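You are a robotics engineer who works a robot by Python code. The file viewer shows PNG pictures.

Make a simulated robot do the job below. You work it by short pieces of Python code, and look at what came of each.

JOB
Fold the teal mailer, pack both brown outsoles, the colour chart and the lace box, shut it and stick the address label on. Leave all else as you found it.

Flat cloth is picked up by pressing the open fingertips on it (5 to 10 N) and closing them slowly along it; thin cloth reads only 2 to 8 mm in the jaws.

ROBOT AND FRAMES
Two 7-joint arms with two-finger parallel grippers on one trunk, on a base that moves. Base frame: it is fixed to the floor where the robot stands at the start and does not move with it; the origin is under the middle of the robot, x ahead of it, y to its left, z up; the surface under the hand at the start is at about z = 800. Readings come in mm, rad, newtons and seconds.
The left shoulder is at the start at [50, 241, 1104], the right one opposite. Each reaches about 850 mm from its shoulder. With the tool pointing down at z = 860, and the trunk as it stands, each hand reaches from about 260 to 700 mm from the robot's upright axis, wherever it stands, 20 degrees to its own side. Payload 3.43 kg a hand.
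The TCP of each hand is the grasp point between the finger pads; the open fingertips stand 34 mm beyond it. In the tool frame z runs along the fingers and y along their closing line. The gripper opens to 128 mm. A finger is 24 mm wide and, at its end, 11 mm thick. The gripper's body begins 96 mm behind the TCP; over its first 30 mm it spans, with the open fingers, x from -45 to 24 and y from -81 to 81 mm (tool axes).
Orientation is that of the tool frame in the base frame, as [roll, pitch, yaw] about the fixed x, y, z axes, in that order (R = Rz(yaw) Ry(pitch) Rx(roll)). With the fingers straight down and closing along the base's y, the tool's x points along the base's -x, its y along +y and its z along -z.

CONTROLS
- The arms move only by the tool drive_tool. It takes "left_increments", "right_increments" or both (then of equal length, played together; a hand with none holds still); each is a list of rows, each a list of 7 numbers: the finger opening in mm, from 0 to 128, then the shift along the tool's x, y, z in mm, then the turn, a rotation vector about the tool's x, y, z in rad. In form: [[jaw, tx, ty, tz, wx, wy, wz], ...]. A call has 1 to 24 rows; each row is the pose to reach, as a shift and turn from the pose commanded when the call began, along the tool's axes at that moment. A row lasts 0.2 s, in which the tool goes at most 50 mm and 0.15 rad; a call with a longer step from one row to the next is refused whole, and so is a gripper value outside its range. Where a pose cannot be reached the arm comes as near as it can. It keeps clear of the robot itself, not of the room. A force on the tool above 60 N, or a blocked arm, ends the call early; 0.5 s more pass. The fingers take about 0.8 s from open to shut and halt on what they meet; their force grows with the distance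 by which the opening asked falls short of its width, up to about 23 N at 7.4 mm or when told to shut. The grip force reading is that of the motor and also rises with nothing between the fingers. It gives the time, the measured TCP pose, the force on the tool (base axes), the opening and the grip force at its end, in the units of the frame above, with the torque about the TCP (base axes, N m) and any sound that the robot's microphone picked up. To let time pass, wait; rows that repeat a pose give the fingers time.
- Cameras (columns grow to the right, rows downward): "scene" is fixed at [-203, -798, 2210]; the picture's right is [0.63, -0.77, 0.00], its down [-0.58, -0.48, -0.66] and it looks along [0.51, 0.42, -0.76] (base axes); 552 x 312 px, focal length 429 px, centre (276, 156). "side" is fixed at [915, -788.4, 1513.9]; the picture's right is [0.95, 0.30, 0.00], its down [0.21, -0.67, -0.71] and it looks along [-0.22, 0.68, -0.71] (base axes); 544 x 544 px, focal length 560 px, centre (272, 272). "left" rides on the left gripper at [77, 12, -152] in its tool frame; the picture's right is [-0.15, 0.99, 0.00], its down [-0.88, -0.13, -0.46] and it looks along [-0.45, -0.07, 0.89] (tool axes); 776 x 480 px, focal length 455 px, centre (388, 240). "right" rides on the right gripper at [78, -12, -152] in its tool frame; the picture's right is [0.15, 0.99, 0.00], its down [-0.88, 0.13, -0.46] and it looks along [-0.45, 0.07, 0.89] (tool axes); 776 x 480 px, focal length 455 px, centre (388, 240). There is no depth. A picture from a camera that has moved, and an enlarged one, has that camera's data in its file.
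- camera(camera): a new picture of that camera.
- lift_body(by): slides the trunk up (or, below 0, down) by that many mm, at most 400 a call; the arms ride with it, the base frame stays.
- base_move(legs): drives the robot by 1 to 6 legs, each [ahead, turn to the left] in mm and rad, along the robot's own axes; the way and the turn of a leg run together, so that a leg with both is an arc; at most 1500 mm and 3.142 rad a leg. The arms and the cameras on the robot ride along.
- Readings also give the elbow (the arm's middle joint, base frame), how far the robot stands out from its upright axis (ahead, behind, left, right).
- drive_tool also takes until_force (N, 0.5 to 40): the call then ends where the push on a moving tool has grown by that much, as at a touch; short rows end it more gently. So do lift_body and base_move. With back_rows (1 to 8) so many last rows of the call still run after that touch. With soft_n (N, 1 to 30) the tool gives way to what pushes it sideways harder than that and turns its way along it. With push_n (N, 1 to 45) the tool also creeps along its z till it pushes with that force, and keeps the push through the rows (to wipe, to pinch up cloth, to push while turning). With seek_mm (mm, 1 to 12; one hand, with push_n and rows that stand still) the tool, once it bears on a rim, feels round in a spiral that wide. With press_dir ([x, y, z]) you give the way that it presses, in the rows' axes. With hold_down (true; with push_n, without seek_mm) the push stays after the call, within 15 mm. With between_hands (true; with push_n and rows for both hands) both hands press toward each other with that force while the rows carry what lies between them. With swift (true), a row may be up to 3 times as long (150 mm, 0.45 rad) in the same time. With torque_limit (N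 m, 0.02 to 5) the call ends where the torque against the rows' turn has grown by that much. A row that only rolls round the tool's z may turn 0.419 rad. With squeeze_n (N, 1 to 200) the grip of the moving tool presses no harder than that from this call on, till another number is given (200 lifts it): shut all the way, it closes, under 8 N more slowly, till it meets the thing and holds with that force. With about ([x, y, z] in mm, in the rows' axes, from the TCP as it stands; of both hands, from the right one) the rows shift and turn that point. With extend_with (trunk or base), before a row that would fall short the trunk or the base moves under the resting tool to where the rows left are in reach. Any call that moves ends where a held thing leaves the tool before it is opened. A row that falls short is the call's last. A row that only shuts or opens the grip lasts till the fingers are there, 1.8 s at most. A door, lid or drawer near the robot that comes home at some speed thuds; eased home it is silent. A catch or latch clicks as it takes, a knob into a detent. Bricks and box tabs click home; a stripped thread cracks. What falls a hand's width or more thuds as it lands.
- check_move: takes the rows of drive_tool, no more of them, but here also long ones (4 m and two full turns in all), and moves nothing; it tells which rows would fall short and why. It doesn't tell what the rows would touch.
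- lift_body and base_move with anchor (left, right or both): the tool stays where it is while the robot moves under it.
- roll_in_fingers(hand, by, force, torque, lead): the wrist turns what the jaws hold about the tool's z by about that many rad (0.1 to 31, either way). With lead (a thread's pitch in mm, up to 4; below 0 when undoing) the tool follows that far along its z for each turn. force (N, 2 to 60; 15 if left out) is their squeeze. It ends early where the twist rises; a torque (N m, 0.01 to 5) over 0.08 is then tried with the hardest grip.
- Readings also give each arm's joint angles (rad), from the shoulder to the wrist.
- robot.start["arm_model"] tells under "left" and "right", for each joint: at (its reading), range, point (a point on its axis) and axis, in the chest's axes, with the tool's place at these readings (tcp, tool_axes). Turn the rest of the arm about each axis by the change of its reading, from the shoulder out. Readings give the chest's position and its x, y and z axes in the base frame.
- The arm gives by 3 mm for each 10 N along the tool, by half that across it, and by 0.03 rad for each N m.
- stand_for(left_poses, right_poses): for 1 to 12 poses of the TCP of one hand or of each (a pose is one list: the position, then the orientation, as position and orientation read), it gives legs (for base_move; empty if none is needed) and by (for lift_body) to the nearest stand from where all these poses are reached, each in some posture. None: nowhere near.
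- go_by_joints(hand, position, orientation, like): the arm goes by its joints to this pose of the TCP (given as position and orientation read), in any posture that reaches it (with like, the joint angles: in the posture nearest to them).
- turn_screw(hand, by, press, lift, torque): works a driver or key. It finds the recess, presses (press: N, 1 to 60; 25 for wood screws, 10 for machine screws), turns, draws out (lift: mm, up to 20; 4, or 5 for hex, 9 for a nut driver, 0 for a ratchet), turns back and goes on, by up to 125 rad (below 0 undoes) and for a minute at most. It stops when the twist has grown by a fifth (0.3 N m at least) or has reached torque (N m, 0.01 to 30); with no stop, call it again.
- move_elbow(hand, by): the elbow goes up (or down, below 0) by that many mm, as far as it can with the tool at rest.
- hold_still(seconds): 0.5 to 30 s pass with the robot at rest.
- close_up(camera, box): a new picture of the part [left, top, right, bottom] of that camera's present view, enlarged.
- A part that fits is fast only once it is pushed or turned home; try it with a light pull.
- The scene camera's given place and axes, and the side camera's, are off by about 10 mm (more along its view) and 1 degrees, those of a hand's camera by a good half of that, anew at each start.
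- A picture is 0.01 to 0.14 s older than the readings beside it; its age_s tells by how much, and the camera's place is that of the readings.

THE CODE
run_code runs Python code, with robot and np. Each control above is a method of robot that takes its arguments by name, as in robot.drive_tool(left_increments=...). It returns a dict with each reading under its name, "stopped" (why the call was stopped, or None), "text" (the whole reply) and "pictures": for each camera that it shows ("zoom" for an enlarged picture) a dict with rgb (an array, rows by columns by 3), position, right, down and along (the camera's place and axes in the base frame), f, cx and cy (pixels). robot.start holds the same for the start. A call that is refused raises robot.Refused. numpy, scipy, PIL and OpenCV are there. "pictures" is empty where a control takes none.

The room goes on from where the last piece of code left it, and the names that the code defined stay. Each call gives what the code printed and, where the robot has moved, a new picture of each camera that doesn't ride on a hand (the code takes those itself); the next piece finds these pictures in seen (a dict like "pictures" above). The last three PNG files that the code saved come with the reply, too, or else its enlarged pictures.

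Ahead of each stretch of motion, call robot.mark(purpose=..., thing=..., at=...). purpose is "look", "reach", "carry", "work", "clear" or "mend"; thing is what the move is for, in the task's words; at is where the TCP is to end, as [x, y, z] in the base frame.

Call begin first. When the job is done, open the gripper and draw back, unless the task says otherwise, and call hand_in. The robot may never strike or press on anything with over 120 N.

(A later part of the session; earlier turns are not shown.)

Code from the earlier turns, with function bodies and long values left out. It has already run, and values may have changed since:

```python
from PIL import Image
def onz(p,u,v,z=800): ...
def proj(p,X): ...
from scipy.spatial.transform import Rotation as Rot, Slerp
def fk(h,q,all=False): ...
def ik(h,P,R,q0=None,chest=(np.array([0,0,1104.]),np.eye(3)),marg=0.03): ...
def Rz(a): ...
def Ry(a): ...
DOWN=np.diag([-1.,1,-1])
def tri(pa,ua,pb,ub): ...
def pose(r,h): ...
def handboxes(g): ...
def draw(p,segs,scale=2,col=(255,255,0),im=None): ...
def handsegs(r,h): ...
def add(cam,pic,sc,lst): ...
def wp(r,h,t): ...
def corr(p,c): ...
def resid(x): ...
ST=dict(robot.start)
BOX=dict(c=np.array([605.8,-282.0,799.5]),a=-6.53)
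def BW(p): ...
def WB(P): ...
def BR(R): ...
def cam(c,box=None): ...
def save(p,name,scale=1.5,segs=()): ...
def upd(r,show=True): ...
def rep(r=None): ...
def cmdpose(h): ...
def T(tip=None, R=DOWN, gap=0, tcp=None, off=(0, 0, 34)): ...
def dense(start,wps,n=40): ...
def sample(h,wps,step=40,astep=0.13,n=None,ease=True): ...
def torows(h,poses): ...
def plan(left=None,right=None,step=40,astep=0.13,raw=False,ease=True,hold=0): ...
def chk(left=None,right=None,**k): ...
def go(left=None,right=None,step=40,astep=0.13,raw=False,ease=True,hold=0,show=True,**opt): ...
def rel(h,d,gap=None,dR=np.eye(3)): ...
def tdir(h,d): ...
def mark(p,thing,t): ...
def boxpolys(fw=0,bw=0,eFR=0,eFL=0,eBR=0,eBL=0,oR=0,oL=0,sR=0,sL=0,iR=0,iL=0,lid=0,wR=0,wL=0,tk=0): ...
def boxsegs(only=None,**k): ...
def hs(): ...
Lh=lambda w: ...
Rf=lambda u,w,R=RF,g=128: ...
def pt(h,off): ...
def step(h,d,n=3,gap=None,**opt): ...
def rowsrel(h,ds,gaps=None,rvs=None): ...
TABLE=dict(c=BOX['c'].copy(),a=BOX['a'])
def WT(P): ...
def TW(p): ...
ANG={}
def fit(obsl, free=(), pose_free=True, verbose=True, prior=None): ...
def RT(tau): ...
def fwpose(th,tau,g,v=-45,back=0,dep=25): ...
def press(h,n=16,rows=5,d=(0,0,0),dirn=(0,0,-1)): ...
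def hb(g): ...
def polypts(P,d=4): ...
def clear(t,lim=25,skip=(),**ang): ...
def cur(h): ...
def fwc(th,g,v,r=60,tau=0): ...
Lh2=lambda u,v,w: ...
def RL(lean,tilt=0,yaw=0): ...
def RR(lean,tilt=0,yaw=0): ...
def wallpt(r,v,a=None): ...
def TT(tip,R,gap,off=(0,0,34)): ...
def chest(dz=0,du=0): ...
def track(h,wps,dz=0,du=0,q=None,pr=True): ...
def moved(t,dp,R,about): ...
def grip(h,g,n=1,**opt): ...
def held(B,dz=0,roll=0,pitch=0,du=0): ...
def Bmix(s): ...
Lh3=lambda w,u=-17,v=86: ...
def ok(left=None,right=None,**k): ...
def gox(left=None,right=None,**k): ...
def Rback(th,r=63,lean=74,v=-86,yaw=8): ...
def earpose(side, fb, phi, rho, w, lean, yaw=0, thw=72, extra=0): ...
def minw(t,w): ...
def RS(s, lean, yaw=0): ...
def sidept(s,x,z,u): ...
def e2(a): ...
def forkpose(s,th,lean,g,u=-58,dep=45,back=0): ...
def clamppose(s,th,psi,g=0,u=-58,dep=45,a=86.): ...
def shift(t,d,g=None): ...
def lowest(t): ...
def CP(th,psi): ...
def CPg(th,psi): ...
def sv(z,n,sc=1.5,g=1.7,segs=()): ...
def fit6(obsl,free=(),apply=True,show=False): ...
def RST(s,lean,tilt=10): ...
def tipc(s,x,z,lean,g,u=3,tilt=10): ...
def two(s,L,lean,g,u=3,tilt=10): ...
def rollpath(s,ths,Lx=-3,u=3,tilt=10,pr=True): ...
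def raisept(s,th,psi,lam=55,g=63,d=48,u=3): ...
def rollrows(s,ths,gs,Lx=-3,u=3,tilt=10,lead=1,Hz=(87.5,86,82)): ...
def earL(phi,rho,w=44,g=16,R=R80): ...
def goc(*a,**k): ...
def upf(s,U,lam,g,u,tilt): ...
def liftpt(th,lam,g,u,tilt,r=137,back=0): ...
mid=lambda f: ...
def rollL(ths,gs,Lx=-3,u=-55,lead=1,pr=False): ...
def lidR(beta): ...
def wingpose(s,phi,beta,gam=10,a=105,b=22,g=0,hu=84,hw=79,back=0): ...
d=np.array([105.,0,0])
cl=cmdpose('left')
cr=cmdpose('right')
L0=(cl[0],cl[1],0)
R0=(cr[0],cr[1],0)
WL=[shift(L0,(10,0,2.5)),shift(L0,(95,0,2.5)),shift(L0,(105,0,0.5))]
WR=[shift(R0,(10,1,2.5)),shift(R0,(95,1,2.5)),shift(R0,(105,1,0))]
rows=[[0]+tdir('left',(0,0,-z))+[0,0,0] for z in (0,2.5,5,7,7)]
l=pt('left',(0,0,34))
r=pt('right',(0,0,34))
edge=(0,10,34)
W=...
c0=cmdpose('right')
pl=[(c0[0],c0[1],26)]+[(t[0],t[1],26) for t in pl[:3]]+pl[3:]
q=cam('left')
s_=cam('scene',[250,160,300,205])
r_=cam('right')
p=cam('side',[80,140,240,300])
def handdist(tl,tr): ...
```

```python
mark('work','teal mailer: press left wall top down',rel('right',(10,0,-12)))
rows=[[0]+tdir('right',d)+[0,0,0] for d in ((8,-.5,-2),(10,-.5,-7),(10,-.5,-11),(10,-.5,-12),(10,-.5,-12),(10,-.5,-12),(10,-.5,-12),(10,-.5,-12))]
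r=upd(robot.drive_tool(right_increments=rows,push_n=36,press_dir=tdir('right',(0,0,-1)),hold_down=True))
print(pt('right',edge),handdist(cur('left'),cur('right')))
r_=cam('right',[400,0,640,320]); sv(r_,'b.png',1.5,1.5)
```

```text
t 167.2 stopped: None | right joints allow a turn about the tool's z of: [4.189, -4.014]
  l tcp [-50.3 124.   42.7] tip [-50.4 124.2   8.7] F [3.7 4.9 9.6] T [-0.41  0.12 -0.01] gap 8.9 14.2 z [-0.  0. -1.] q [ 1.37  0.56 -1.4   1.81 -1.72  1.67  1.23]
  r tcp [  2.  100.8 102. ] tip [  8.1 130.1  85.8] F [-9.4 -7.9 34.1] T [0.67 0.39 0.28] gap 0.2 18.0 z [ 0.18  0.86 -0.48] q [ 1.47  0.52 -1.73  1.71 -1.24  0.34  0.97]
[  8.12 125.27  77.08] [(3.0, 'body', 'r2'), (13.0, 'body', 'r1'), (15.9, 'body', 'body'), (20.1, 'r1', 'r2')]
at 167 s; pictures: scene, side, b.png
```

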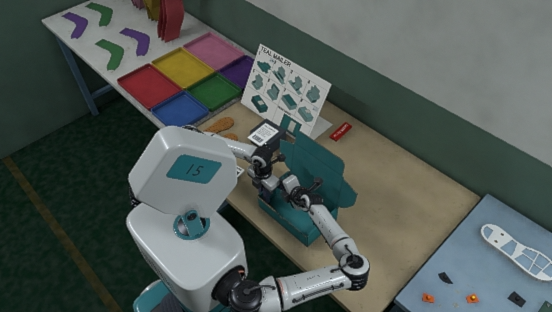

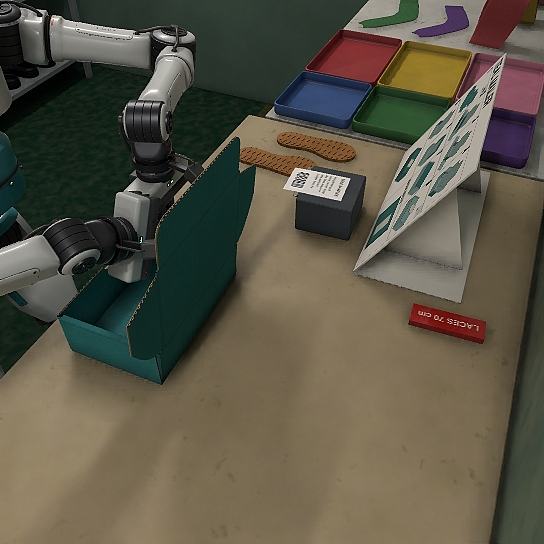

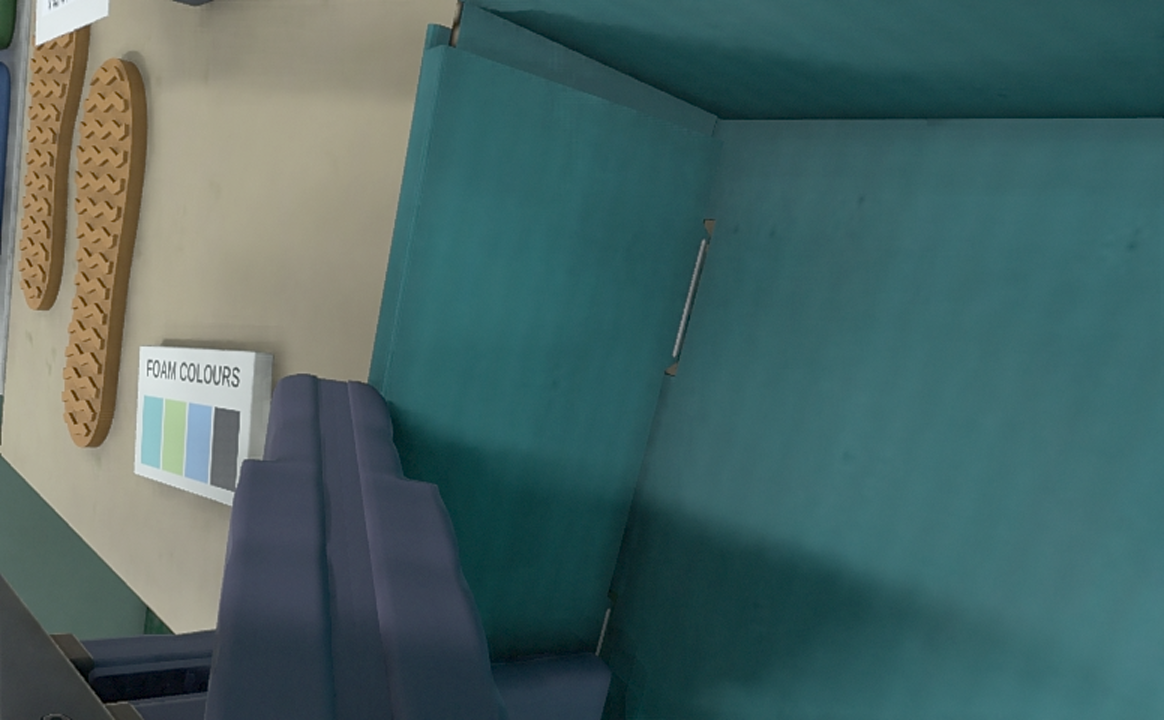

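```python
a=cam('right',[545,55,645,135]); sv(a,'a.png',1.5,1.5)
b=cam('right',[410,0,520,70]); sv(b,'b.png',1.5,1.5)
c=cam('left',[300,0,500,140]); sv(c,'c.png',1.5,1.5)
```

```text
at 167 s; pictures: a.png, b.png, c.png
```

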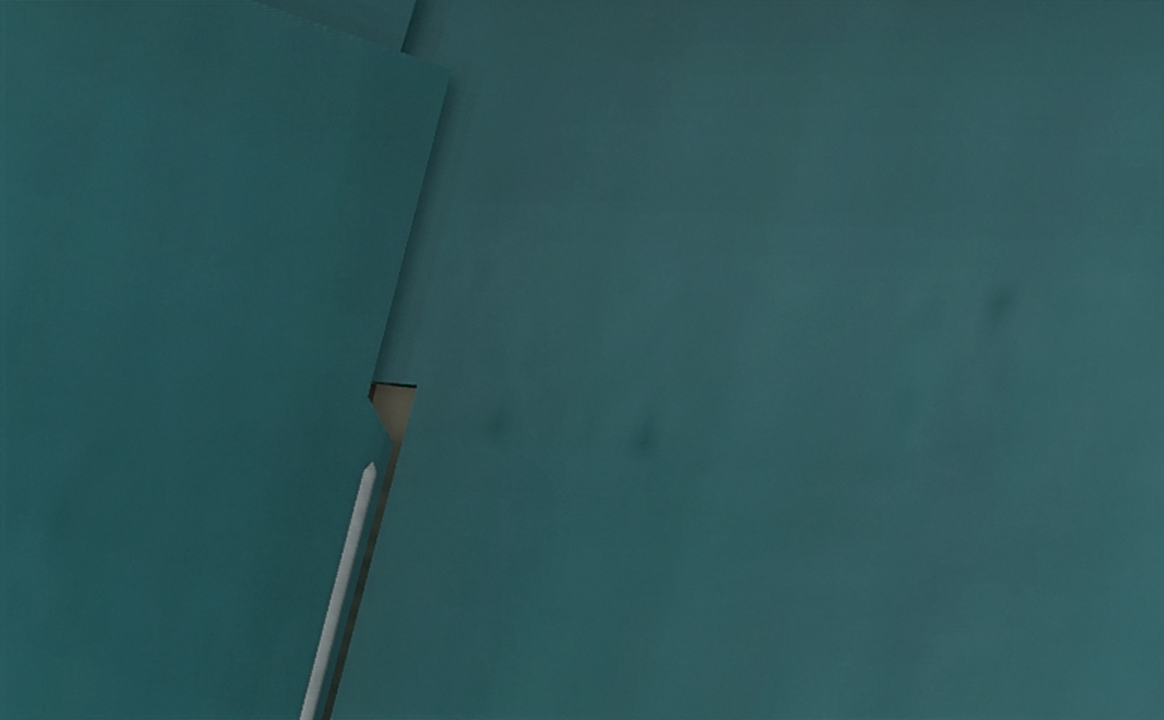

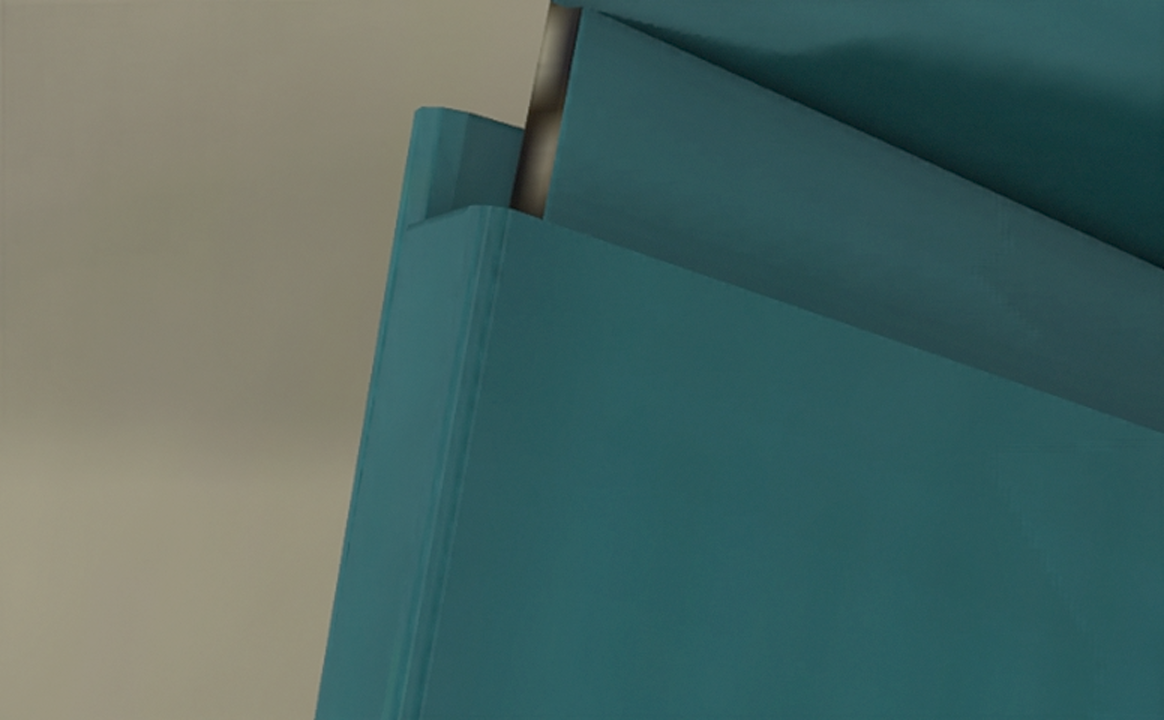

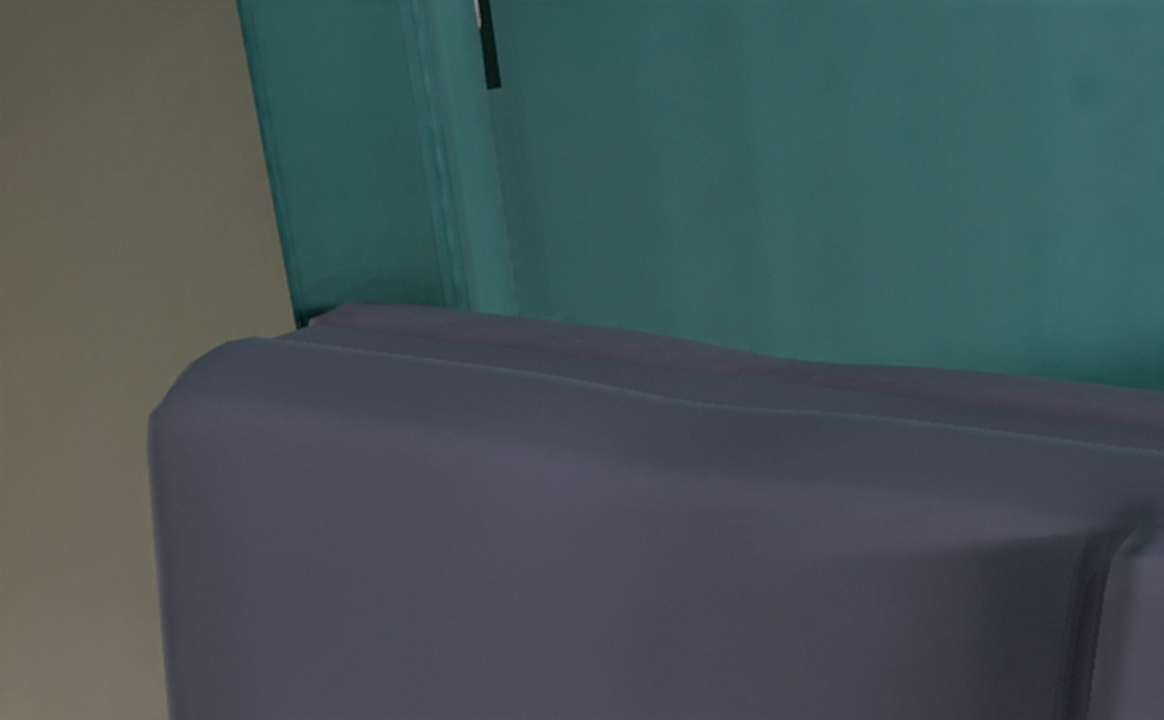

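```python
mark('work','teal mailer: press left tabs into slots',rel('left',(0,0,-3)))
rows=[[0]+tdir('left',(0,.5,-z))+[0,0,0] for z in (0,1.5,3,3)]
r=upd(robot.drive_tool(left_increments=rows,squeeze_n=7))
a=cam('right',[545,55,645,135]); sv(a,'a.png',1.5,1.5)
```

```text
t 168.1 stopped: None | left joints allow a turn about the tool's z of: [4.189, -1.745] / heard: click, click
  l tcp [-51.  123.4  42. ] tip [-51.  123.5   8. ] F [ 3.1  5.7 11. ] T [-0.26  0.06 -0.1 ] gap 9.8 8.2 z [-0.  0. -1.] q [ 1.36  0.56 -1.4   1.81 -1.72  1.67  1.23]
  r tcp [  1.9 102.2 102.4] tip [  8.1 131.6  86.4] F [-8.5 -6.2 36.7] T [0.74 0.01 0.23] gap 0.2 17.1 z [ 0.18  0.86 -0.47] q [ 1.47  0.52 -1.73  1.71 -1.25  0.33  0.97]
at 168 s; pictures: scene, side, a.png
```

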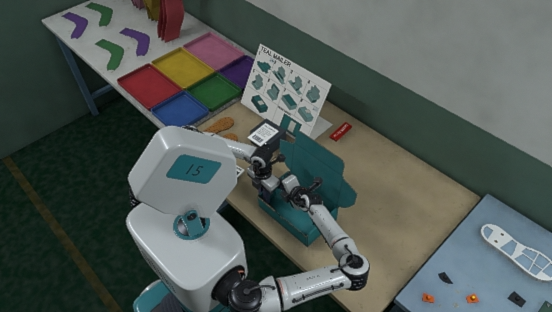

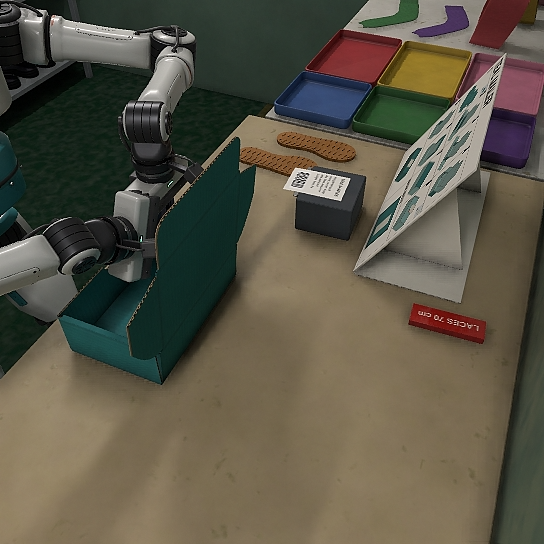

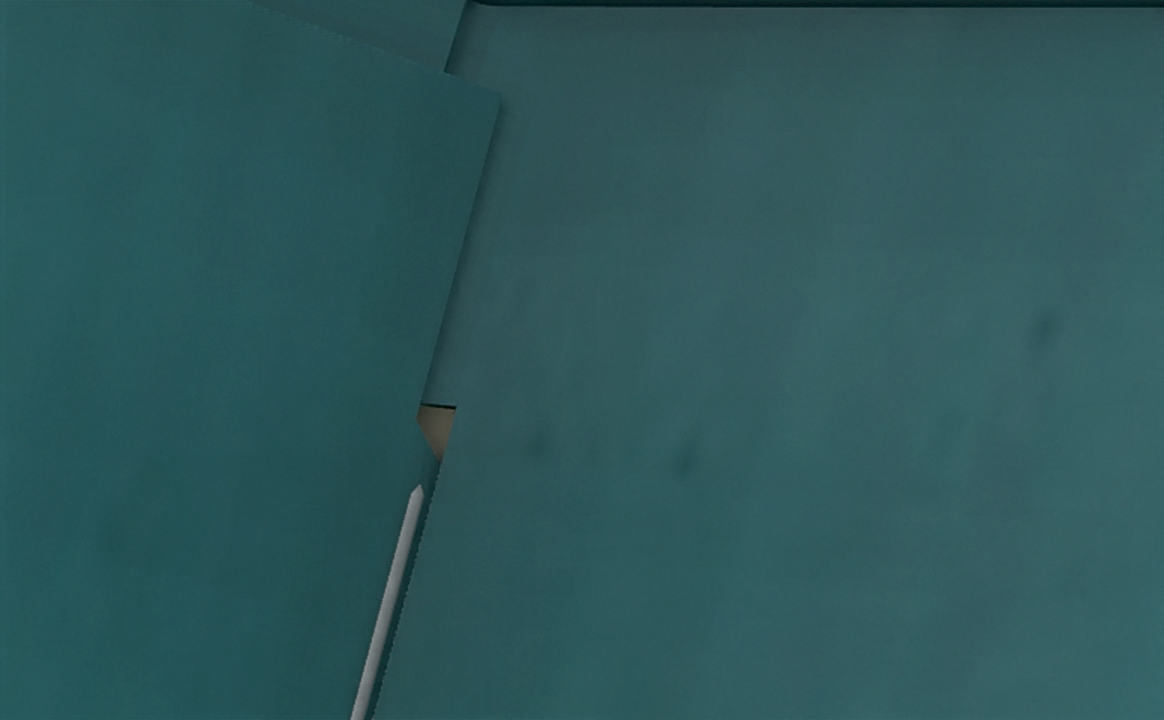

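```python
l=pt('left',(0,0,34)); print(l)
so=cam('side',[225,100,375,200]); ro=cam('right',[240,0,420,230]); sl=cam('side',[395,280,505,360]); cl_=cam('scene',[320,112,362,150]); co=cam('scene',[190,100,290,170])
sv(so,'a.png',2,1.1); sv(ro,'b.png',2,1.1); sv(sl,'c.png',1.5,1.2)
print(so['rgb'].shape,ro['rgb'].shape,sl['rgb'].shape)
```

```text
[-50.98 123.46   8.  ]
(544, 544, 3) (480, 776, 3) (544, 544, 3)
at 168 s; pictures: a.png, b.png, c.png
```

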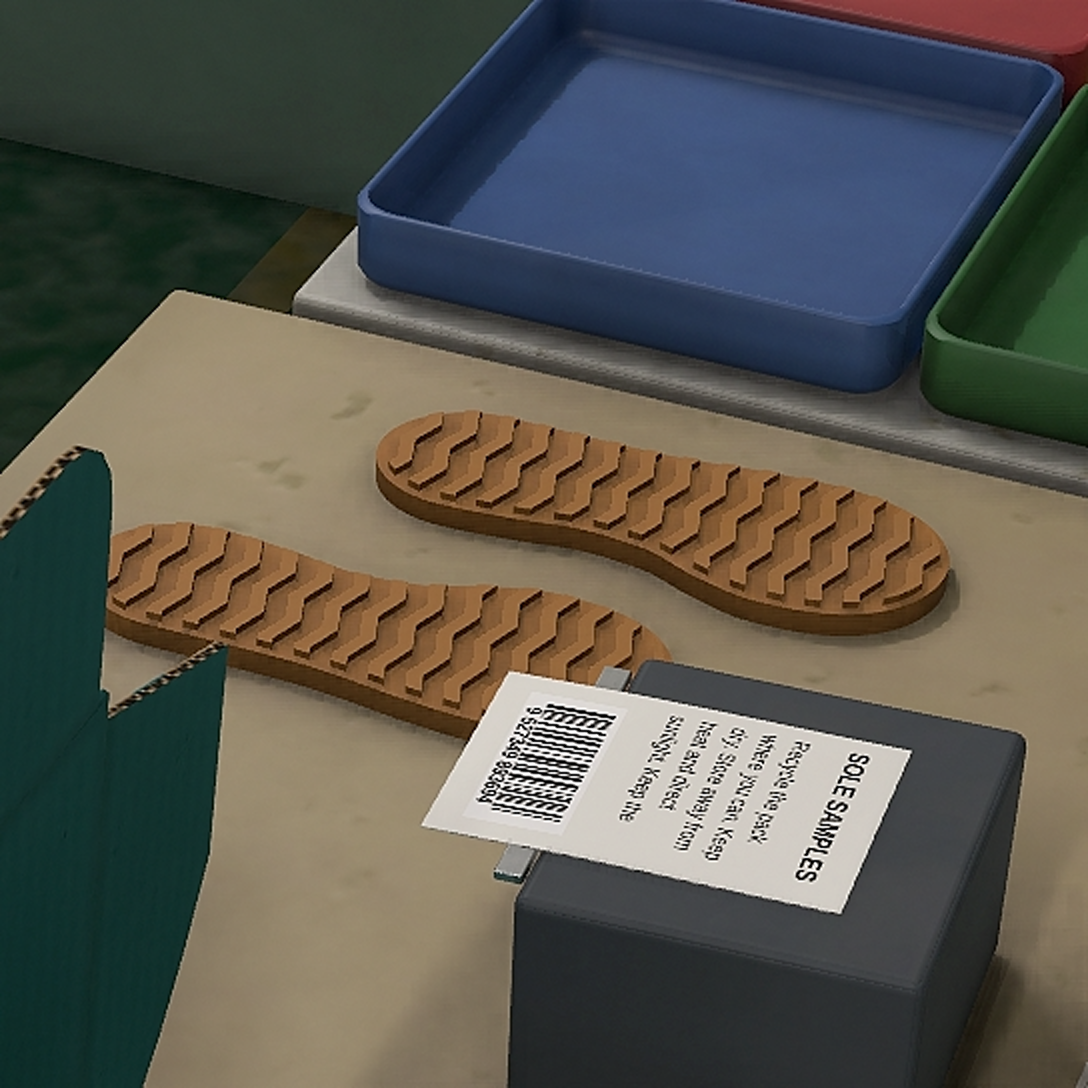

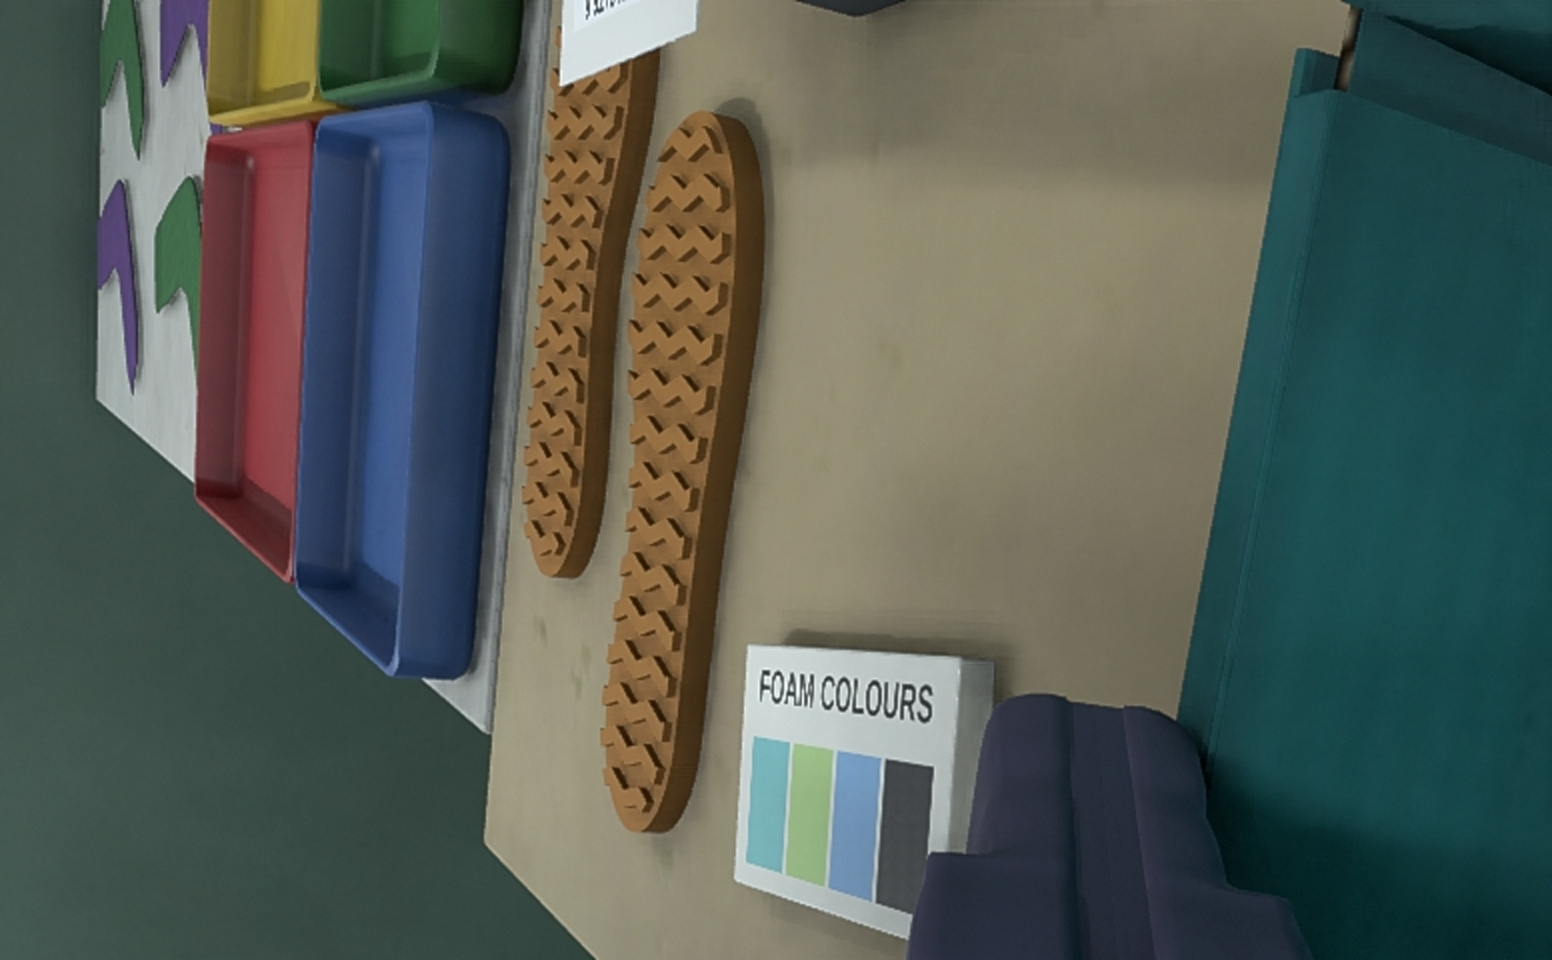

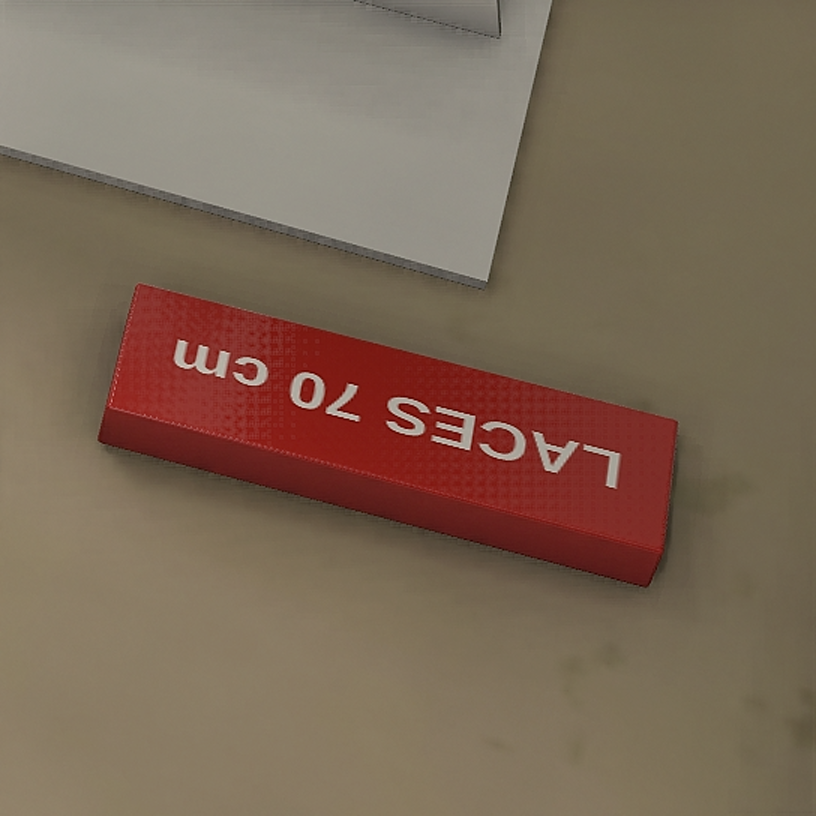

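```python
import cv2
from PIL import ImageDraw
def planview(pic,u0,u1,v0,v1,w,name,k=3,grid=20,gam=1.2):
    us=np.arange(u0,u1,1/k); vs=np.arange(v1,v0,-1/k); U,V=np.meshgrid(us,vs)
    X=np.stack([U,V,np.full_like(U,w)],-1)@Rz(TABLE['a']).T+TABLE['c']
    uv=proj(pic,X).astype(np.float32); im=cv2.remap(pic['rgb'],uv[...,0]-.5,uv[...,1]-.5,cv2.INTER_CUBIC)
    im=Image.fromarray((255*(im/255.)**(1/gam)).astype(np.uint8)); d=ImageDraw.Draw(im)
    for u in range(int(np.ceil(u0/grid))*grid,u1,grid):
        d.text(((u-u0)*k+2,2),str(u),fill=(255,255,0))
        for v in range(int(np.ceil(v0/grid))*grid,v1,grid): x,y=(u-u0)*k,(v1-v)*k; d.line([x-3,y,x+3,y],fill=(0,255,255)); d.line([x,y-3,x,y+3],fill=(0,255,255))
    for v in range(int(np.ceil(v0/grid))*grid,v1,grid): d.text((2,(v1-v)*k-5),str(v),fill=(255,255,0))
    im.save(name)
planview(so,-200,140,440,700,9,'a.png'); planview(ro,-200,140,300,700,9,'b.png',k=2.5)
def tp(pic,uv,sc,w): return WT(onz(pic,uv[0]/sc,uv[1]/sc,800+w)).round(1)
print('lace bottom',tp(sl,(98,441),1.5,0),tp(sl,(649,587),1.5,0))
for w in (13,15,17): print('lace top',w,[tp(sl,c,1.5,w) for c in((108,406),(662,549),(677,421),(136,284))])
print('sign base corner',tp(sl,(486,289),1.5,0),tp(sl,(0,154),1.5,0))
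print('chart bottom',tp(ro,(994,660),2,0),[ (w,[tp(ro,c,2,w) for c in((748,644),(961,657),(734,880))]) for w in (8,10,12)])
for uvs,uvr in(((421,826),(696,31)),((510,672),(561,85))):
    X,e=tri(so,np.array(uvs)/2,ro,np.array(uvr)/2); print('label corner',WT(X).round(1),e)
```

```text
lace bottom [329.1 166.6   0. ] [447.7 174.7   0. ]
lace top 13 [array([329.3, 165.7,  13. ]), array([447.1, 174.4,  13. ]), array([444.4, 212.2,  13. ]), array([326.2, 203.8,  13. ])]
lace top 15 [array([329.4, 163.9,  15. ]), array([446.8, 172.6,  15. ]), array([444.2, 210.3,  15. ]), array([326.3, 201.9,  15. ])]
lace top 17 [array([329.5, 162. ,  17. ]), array([446.6, 170.8,  17. ]), array([444. , 208.3,  17. ]), array([326.4, 200. ,  17. ])]
sign base corner [399.5 247.7   0. ] [286.  244.2   0. ]
chart bottom [-70.7 331.6   0. ] [(8, [array([-89.2, 438.1,   8. ]), array([-70.6, 331.1,   8. ]), array([-147.7,  429. ,    8. ])]), (10, [array([-88.4, 433.5,  10. ]), array([-70. , 327.5,  10. ]), array([-146.3,  424.4,   10. ])]), (12, [array([-87.6, 428.8,  12. ]), array([-69.5, 324. ,  12. ]), array([-144.9,  419.9,   12. ])])]
label corner [ 30.6 336.   73.2] 2.891745756337422
label corner [ 25.  411.3  73. ] 2.7989848651279643
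at 168 s; pictures: a.png, b.png
```

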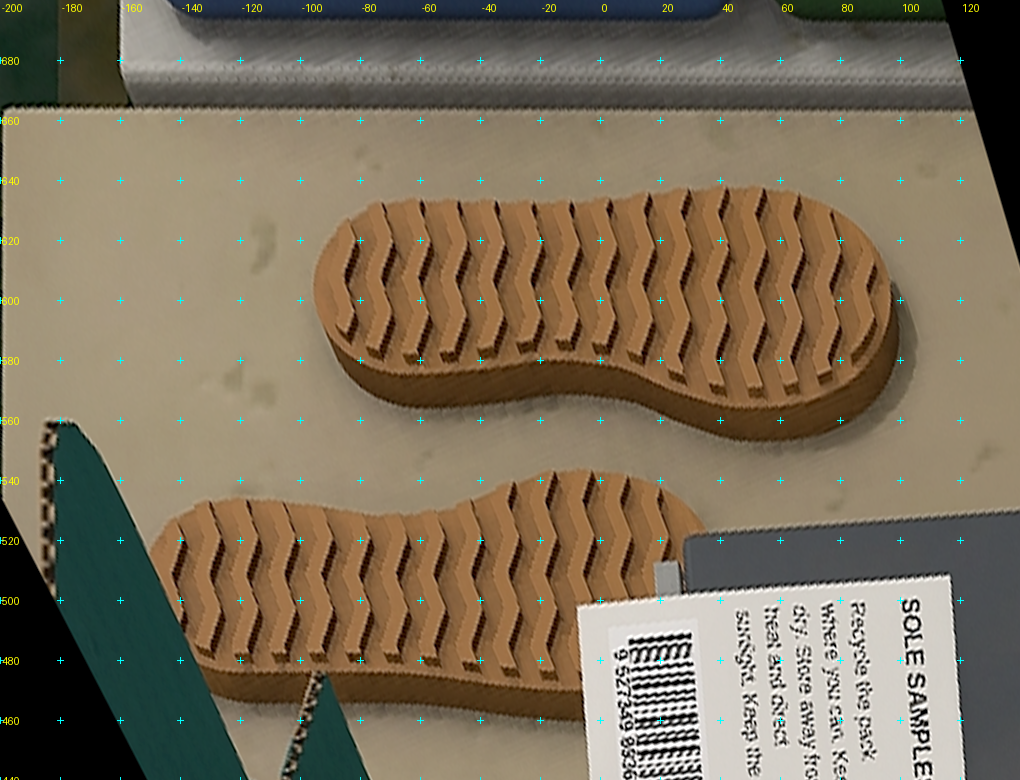

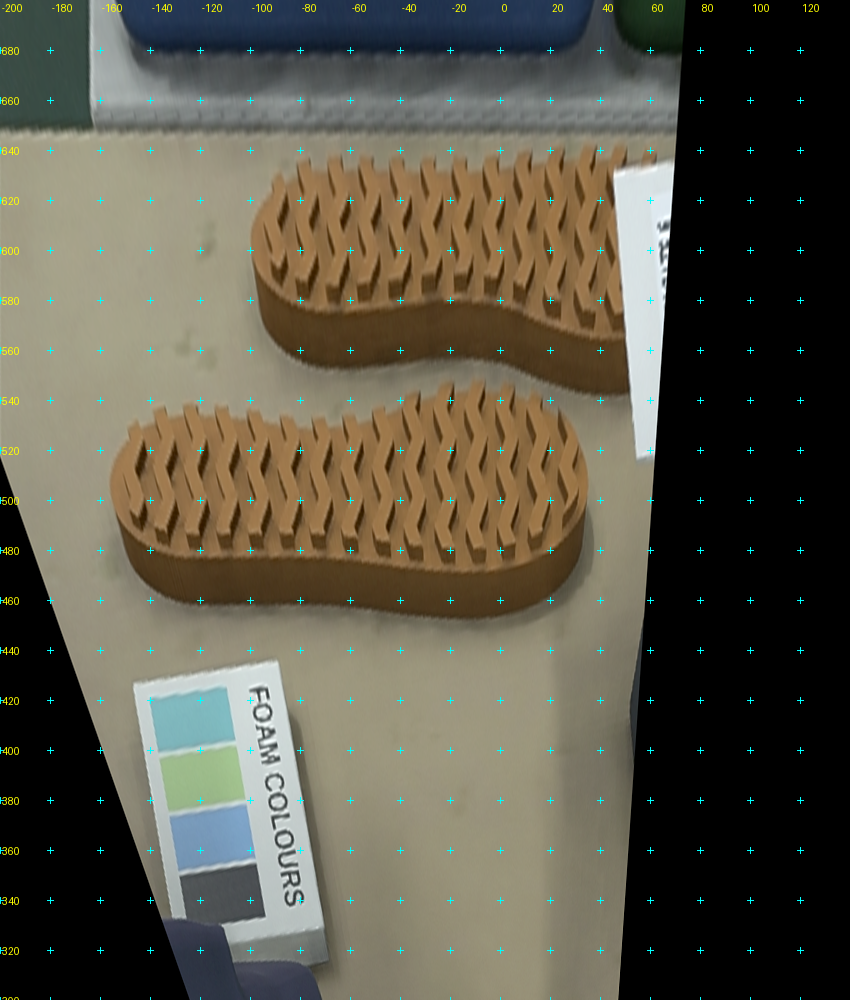

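```python
sa=cam('side',[335,40,535,320]); sb=cam('scene',[230,35,365,155])
sv(sa,'a.png',2,1.1); sv(sb,'b.png',2.5,1.1); print(sa['rgb'].shape,sb['rgb'].shape)
```

```text
(544, 544, 3) (312, 552, 3)
at 168 s; pictures: a.png, b.png
```

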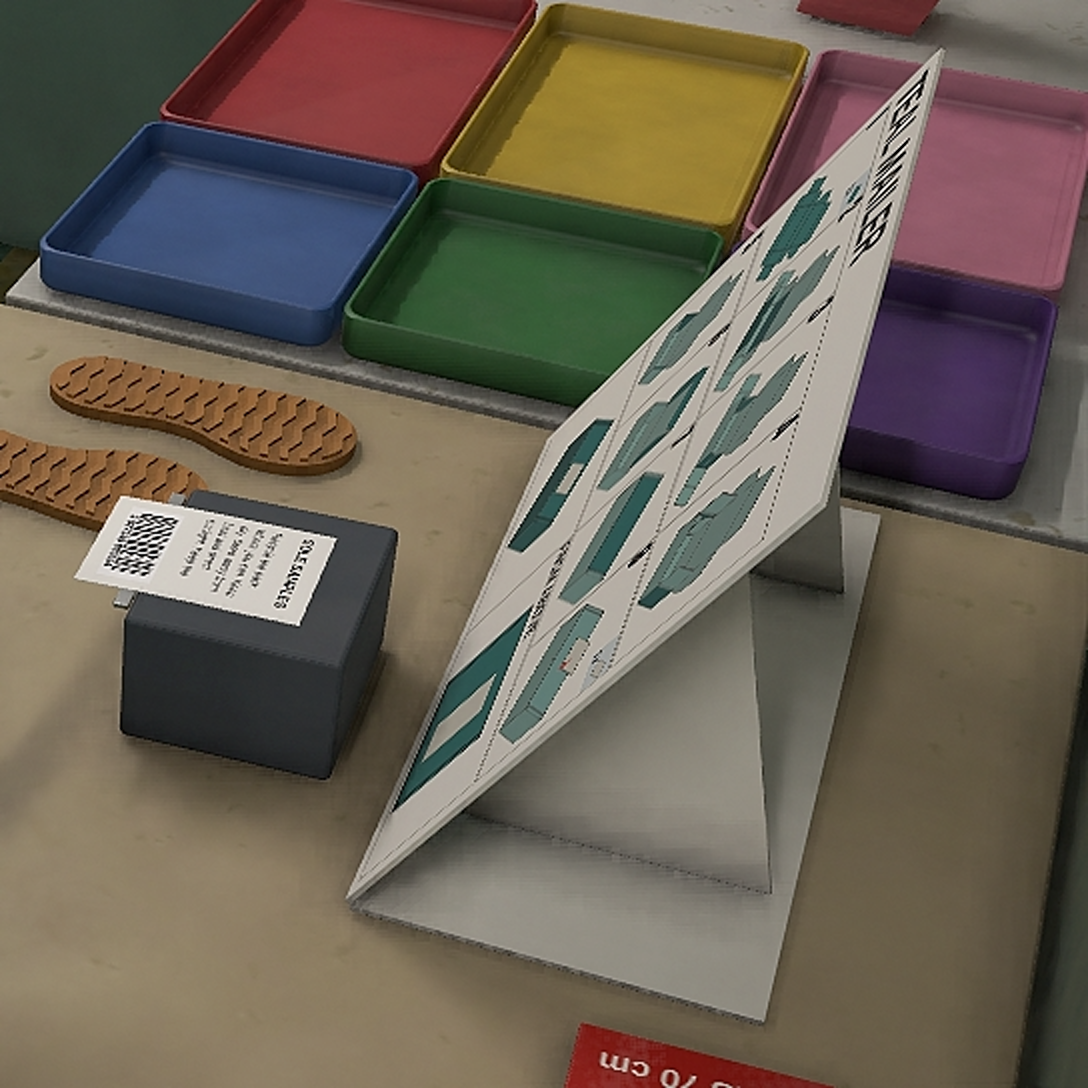

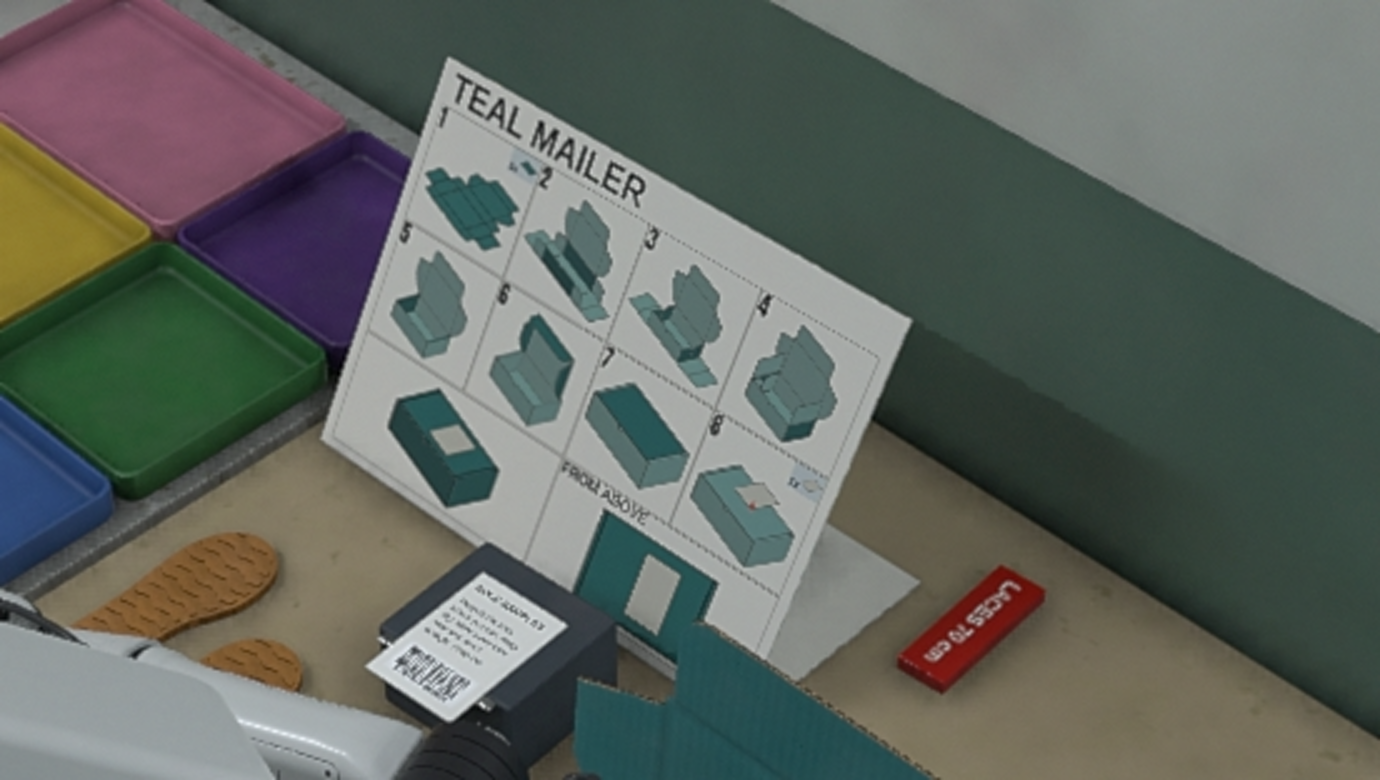

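```python
SG=[]
for a,b in(((825,505),(912,319)),((941,47),(448,57)),((547,438),(321,439))):
    X,e=tri(sa,np.array(a)/2,sb,np.array(b)/2.5); SG.append(WT(X)); print(WT(X).round(1),round(e,1))
SG.append(tp(sa,(346,896),2,4)); print(SG[-1])
print('dispenser',tp(sa,(121,735),2,0),tp(sa,(329,779),2,0),[tp(sa,c,2,72) for c in((125,620),(338,660),(398,528),(192,491))])
print('label',[tp(sa,c,2,73) for c in((75,578),(302,625),(337,535),(121,496))])
print('box in table',WT(BOX['c']),BOX['a']-TABLE['a'],'chest',WT(ST['chest position']))
```

```text
[359.8 247.8 261.9] 0.9
[346.4 666.5 262.7] 1.7
[196.4 662.4   4.7] 1.7
[207.5 246.5   4. ]
dispenser [ 67.3 314.8   0. ] [173.4 325.6   0. ] [array([ 66.9, 314.9,  72. ]), array([169.9, 327.2,  72. ]), array([164.1, 441.5,  72. ]), array([ 57.4, 429.8,  72. ])]
label [array([ 32.3, 334.9,  73. ]), array([146.1, 344.6,  73. ]), array([138.2, 421.8,  73. ]), array([ 26.2, 409.3,  73. ])]
box in table [-63.41  29.79   0.  ] 1.0300000000000002 chest [-553.35   30.47  303.1 ]
at 168 s; pictures: none, as the robot has not moved
```

```python
def chestT(u,v,hd,dz=0):
    A=Rz(TABLE['a']+hd); return (TW((u,v,304+dz)),A)
def seg(a,b,d=6): a,b=np.array(a,float),np.array(b,float); return a+(b-a)*np.linspace(0,1,int(np.linalg.norm(b-a)/d)+2)[:,None]
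def quad(P,d=10): return polypts(np.array(P,float),d)
TWa=lambda X:X@Rz(TABLE['a']).T+TABLE['c']
OBS={'sign':TWa(np.vstack([quad(SG,8),seg(SG[0],SG[3],3)])),
     'disp':TWa(np.vstack([quad([(67,315,72),(173,326,72),(164,442,72),(57,430,72)],6),quad([(67,315,72),(57,430,72),(57,430,0),(67,315,0)],6)])),
     'label':TWa(quad([(32,335,73),(146,345,73),(138,422,73),(26,409,73)],4))}
def obsall(box=True,**ang):
    o=dict(OBS)
    if box:
        for n,pl in boxpolys(**dict(ANG,**ang)).items(): o[n]=polypts(pl,6)@Rz(BOX['a']).T+BOX['c']
    return o
def clr(t,O,lim=30,extra=None):
    P,R,g=t; res=[]; H=hb(g)
    if extra: H.update(extra)
    for n,X in O.items():
        X=(X-P)@R
        for k,(lo,hi) in H.items():
            d=np.maximum(np.array(lo)-X,X-np.array(hi)); s=(np.linalg.norm(np.maximum(d,0),axis=1)+np.minimum(d.max(1),0)).min()
            if s<lim: res.append((round(float(s),1),n,k))
    return sorted(res)[:5]
def armclr(h,q,ch,O):
    pts=fk(h,q,True)[2]@ch[1].T+ch[0]; res=[]
    for nm,a,b,r in(('upper',pts[1],pts[3],52),('fore',pts[3],pts[5],45)):
        for n,X in O.items():
            f=np.clip((X-a)@(b-a)/((b-a)@(b-a)),0,1); res.append((round(float(np.linalg.norm(X-a-f[:,None]*(b-a),axis=1).min()-r)),n,nm))
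    return sorted(res)[:2],WT(pts[3]).round()
def RF(yaw,tilt=0): return Rz(yaw)@Ry(-tilt)@Rz(180)@DOWN
BOX0=dict(BOX); ANG.update(lid=-2)
BOX['c']=TW((-62,-80,0)); BOX['a']=TABLE['a']-15
O=obsall(); ch=chestT(-433,18,-14.8)
q=np.array(ST['left_joint angles'])
tests={'sole1':TT((-62,503,2),RF(0),75),'sole2':TT((-8,606,2),RF(0),75),'chart':TT((-109,380,2),RF(9.9-90),80),'place':T((8,0,6),RL(0),60)}
for tau in(35,40,45):
    for yw in(10,16): tests['lace %d %d'%(tau,yw)]=TT((368,188,2+12*np.sin(np.radians(tau))),RF(yw,tau),62)
tests['lace place']=T((8,20,44),RL(40),45)
for n,t in tests.items():
    qq,e=ik('left',t[0],t[1],q,ch); print(n,round(e,1),qq.round(2),clr(t,O),armclr('left',qq,ch,O))
BOX.update(BOX0)
```

```text
sole1 0.0 [ 1.41  2.   -1.58  1.96 -1.57  1.4   0.22] [] ([(192, 'label', 'fore'), (199, 'disp', 'fore')], array([-355.,  547.,  321.]))
sole2 0.0 [ 1.41  1.82 -1.56  1.44 -1.51  1.43 -0.13] [] ([(229, 'disp', 'fore'), (237, 'label', 'fore')], array([-300.,  548.,  314.]))
chart 0.0 [ 1.35  2.   -1.55  2.4  -1.64  1.39 -0.73] [] ([(197, 'label', 'fore'), (217, 'disp', 'fore')], array([-353.,  547.,  328.]))
place 0.0 [ 1.42  0.25 -1.5   1.76 -1.71  1.63 -0.07] [(4.5, 'base', 'f1'), (4.5, 'base', 'f2'), (23.0, 'lid', 'body')] ([(55, 'tuck', 'fore'), (60, 'lid', 'fore')], array([-16., 216., 260.]))
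lace 35 10 0.0 [ 1.41  0.63 -1.51  1.04 -2.17  1.09  1.  ] [(8.7, 'sign', 'body'), (27.3, 'sign', 'r2')] ([(93, 'sign', 'fore'), (108, 'wL', 'fore')], array([-30., 332., 262.]))
lace 35 16 0.0 [ 1.42  0.58 -1.53  1.   -2.2   1.14  1.11] [(16.0, 'sign', 'body')] ([(98, 'wL', 'fore'), (101, 'sign', 'fore')], array([-25., 317., 264.]))
lace 40 10 0.0 [ 1.38  0.67 -1.52  1.15 -2.3   1.07  1.12] [(9.9, 'sign', 'body'), (27.0, 'sign', 'r2')] ([(95, 'wL', 'fore'), (102, 'sign', 'fore')], array([-35., 345., 256.]))
lace 40 16 0.0 [ 1.4   0.61 -1.55  1.1  -2.32  1.13  1.23] [(17.8, 'sign', 'body')] ([(84, 'wL', 'fore'), (111, 'sign', 'fore')], array([-29., 329., 258.]))
lace 45 10 0.0 [ 1.35  0.7  -1.53  1.24 -2.44  1.05  1.24] [(10.9, 'sign', 'body'), (27.6, 'sign', 'r2')] ([(82, 'wL', 'fore'), (110, 'sign', 'fore')], array([-40., 354., 250.]))
lace 45 16 0.0 [ 1.37  0.64 -1.56  1.19 -2.45  1.12  1.34] [(19.4, 'sign', 'body')] ([(71, 'wL', 'fore'), (119, 'sign', 'fore')], array([-33., 337., 252.]))
lace place 0.0 [ 1.07  0.82 -1.16  2.06 -1.55  1.12 -0.48] [(22.1, 'wL', 'body'), (22.4, 'lid', 'body')] ([(59, 'wL', 'fore'), (79, 'lid', 'fore')], array([-74., 393., 202.]))
at 168 s; pictures: none, as the robot has not moved
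```

```python
l=pt('left',(0,0,34)); BOX['c']=BW((0,l[1]-125.0+0.8,0)); B0=dict(BOX)
B1={'c':TW((-62,-80,0)),'a':TABLE['a']-15}
Pl,Rl=pose(ST,'left'); pb=WB(Pl)+[0,0,2.0]; Rb=Rz(BOX['a']).T@Rl
def boxat(f): return {'c':B0['c']+(B1['c']-B0['c'])*f,'a':B0['a']+(B1['a']-B0['a'])*f}
def lpose(f,dz=0): b=boxat(f); return (b['c']+Rz(b['a'])@(pb+[0,0,dz]),Rz(b['a'])@Rb,0)
Ra=Rot.from_matrix(RST(-1,58,10)); Rz_=Rot.from_matrix(RR(0)); mid=lambda f:(Ra*Rot.from_rotvec((Ra.inv()*Rz_).as_rotvec()*f)).as_matrix()
WR=[T((9,118,118),RST(-1,58,10),0),T((-8,20,135),mid(.12),0),T((-60,-140,185),mid(.55),10),T((-105,-300,240),RR(0),30)]
pr=plan(right=WR,step=42,astep=0.14)['right']; n=len(pr); print(n)
fs=np.clip((np.arange(n)-6)/(n-7),0,1); fs=fs*fs*(3-2*fs)
pl=[lpose(f,0 if i<n-1 else -1.5) for i,f in enumerate(fs)]
for i,(a,b,f) in enumerate(zip(pl,pr,fs)):
    BOX.update(boxat(f)); O=obsall(); print(i,WT(b[0]+34*b[1][:,2]).round(),clr(b,O,20),handdist(a,b)[0])
BOX.update(B0)
ok(left=pl,right=pr,raw=True)
```

```text
17
0 [-56. 155. 102.] [(11.5, 'iL', 'f1'), (12.0, 'oL', 'f1')] (5.6, 'body', 'r2')
1 [-60. 126. 122.] [] (8.2, 'body', 'r2')
2 [-66.  87. 129.] [] (11.7, 'body', 'f2')
3 [-72.  48. 135.] [] (36.4, 'body', 'f2')
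4 [-81.  22. 143.] [] (60.3, 'body', 'f2')
5 [-89.  -4. 152.] [] (82.2, 'body', 'f2')
6 [-98. -30. 160.] [] (106.2, 'body', 'f2')
7 [-105.  -57.  168.] [] (128.3, 'body', 'f2')
8 [-113.  -84.  176.] [] (146.5, 'body', 'f2')
9 [-120. -110.  185.] [] (162.5, 'body', 'f2')
10 [-128. -136.  193.] [] (175.8, 'body', 'f2')
11 [-135. -161.  201.] [] (189.2, 'body', 'f2')
12 [-142. -186.  209.] [] (189.5, 'joint', 'cam')
13 [-148. -211.  218.] [] (192.2, 'joint', 'cam')
14 [-154. -237.  227.] [] (195.0, 'joint', 'cam')
15 [-160. -262.  236.] [] (203.6, 'joint', 'cam')
16 [-163. -273.  240.] [] (209.4, 'joint', 'cam')
at 168 s; pictures: scene, side
```

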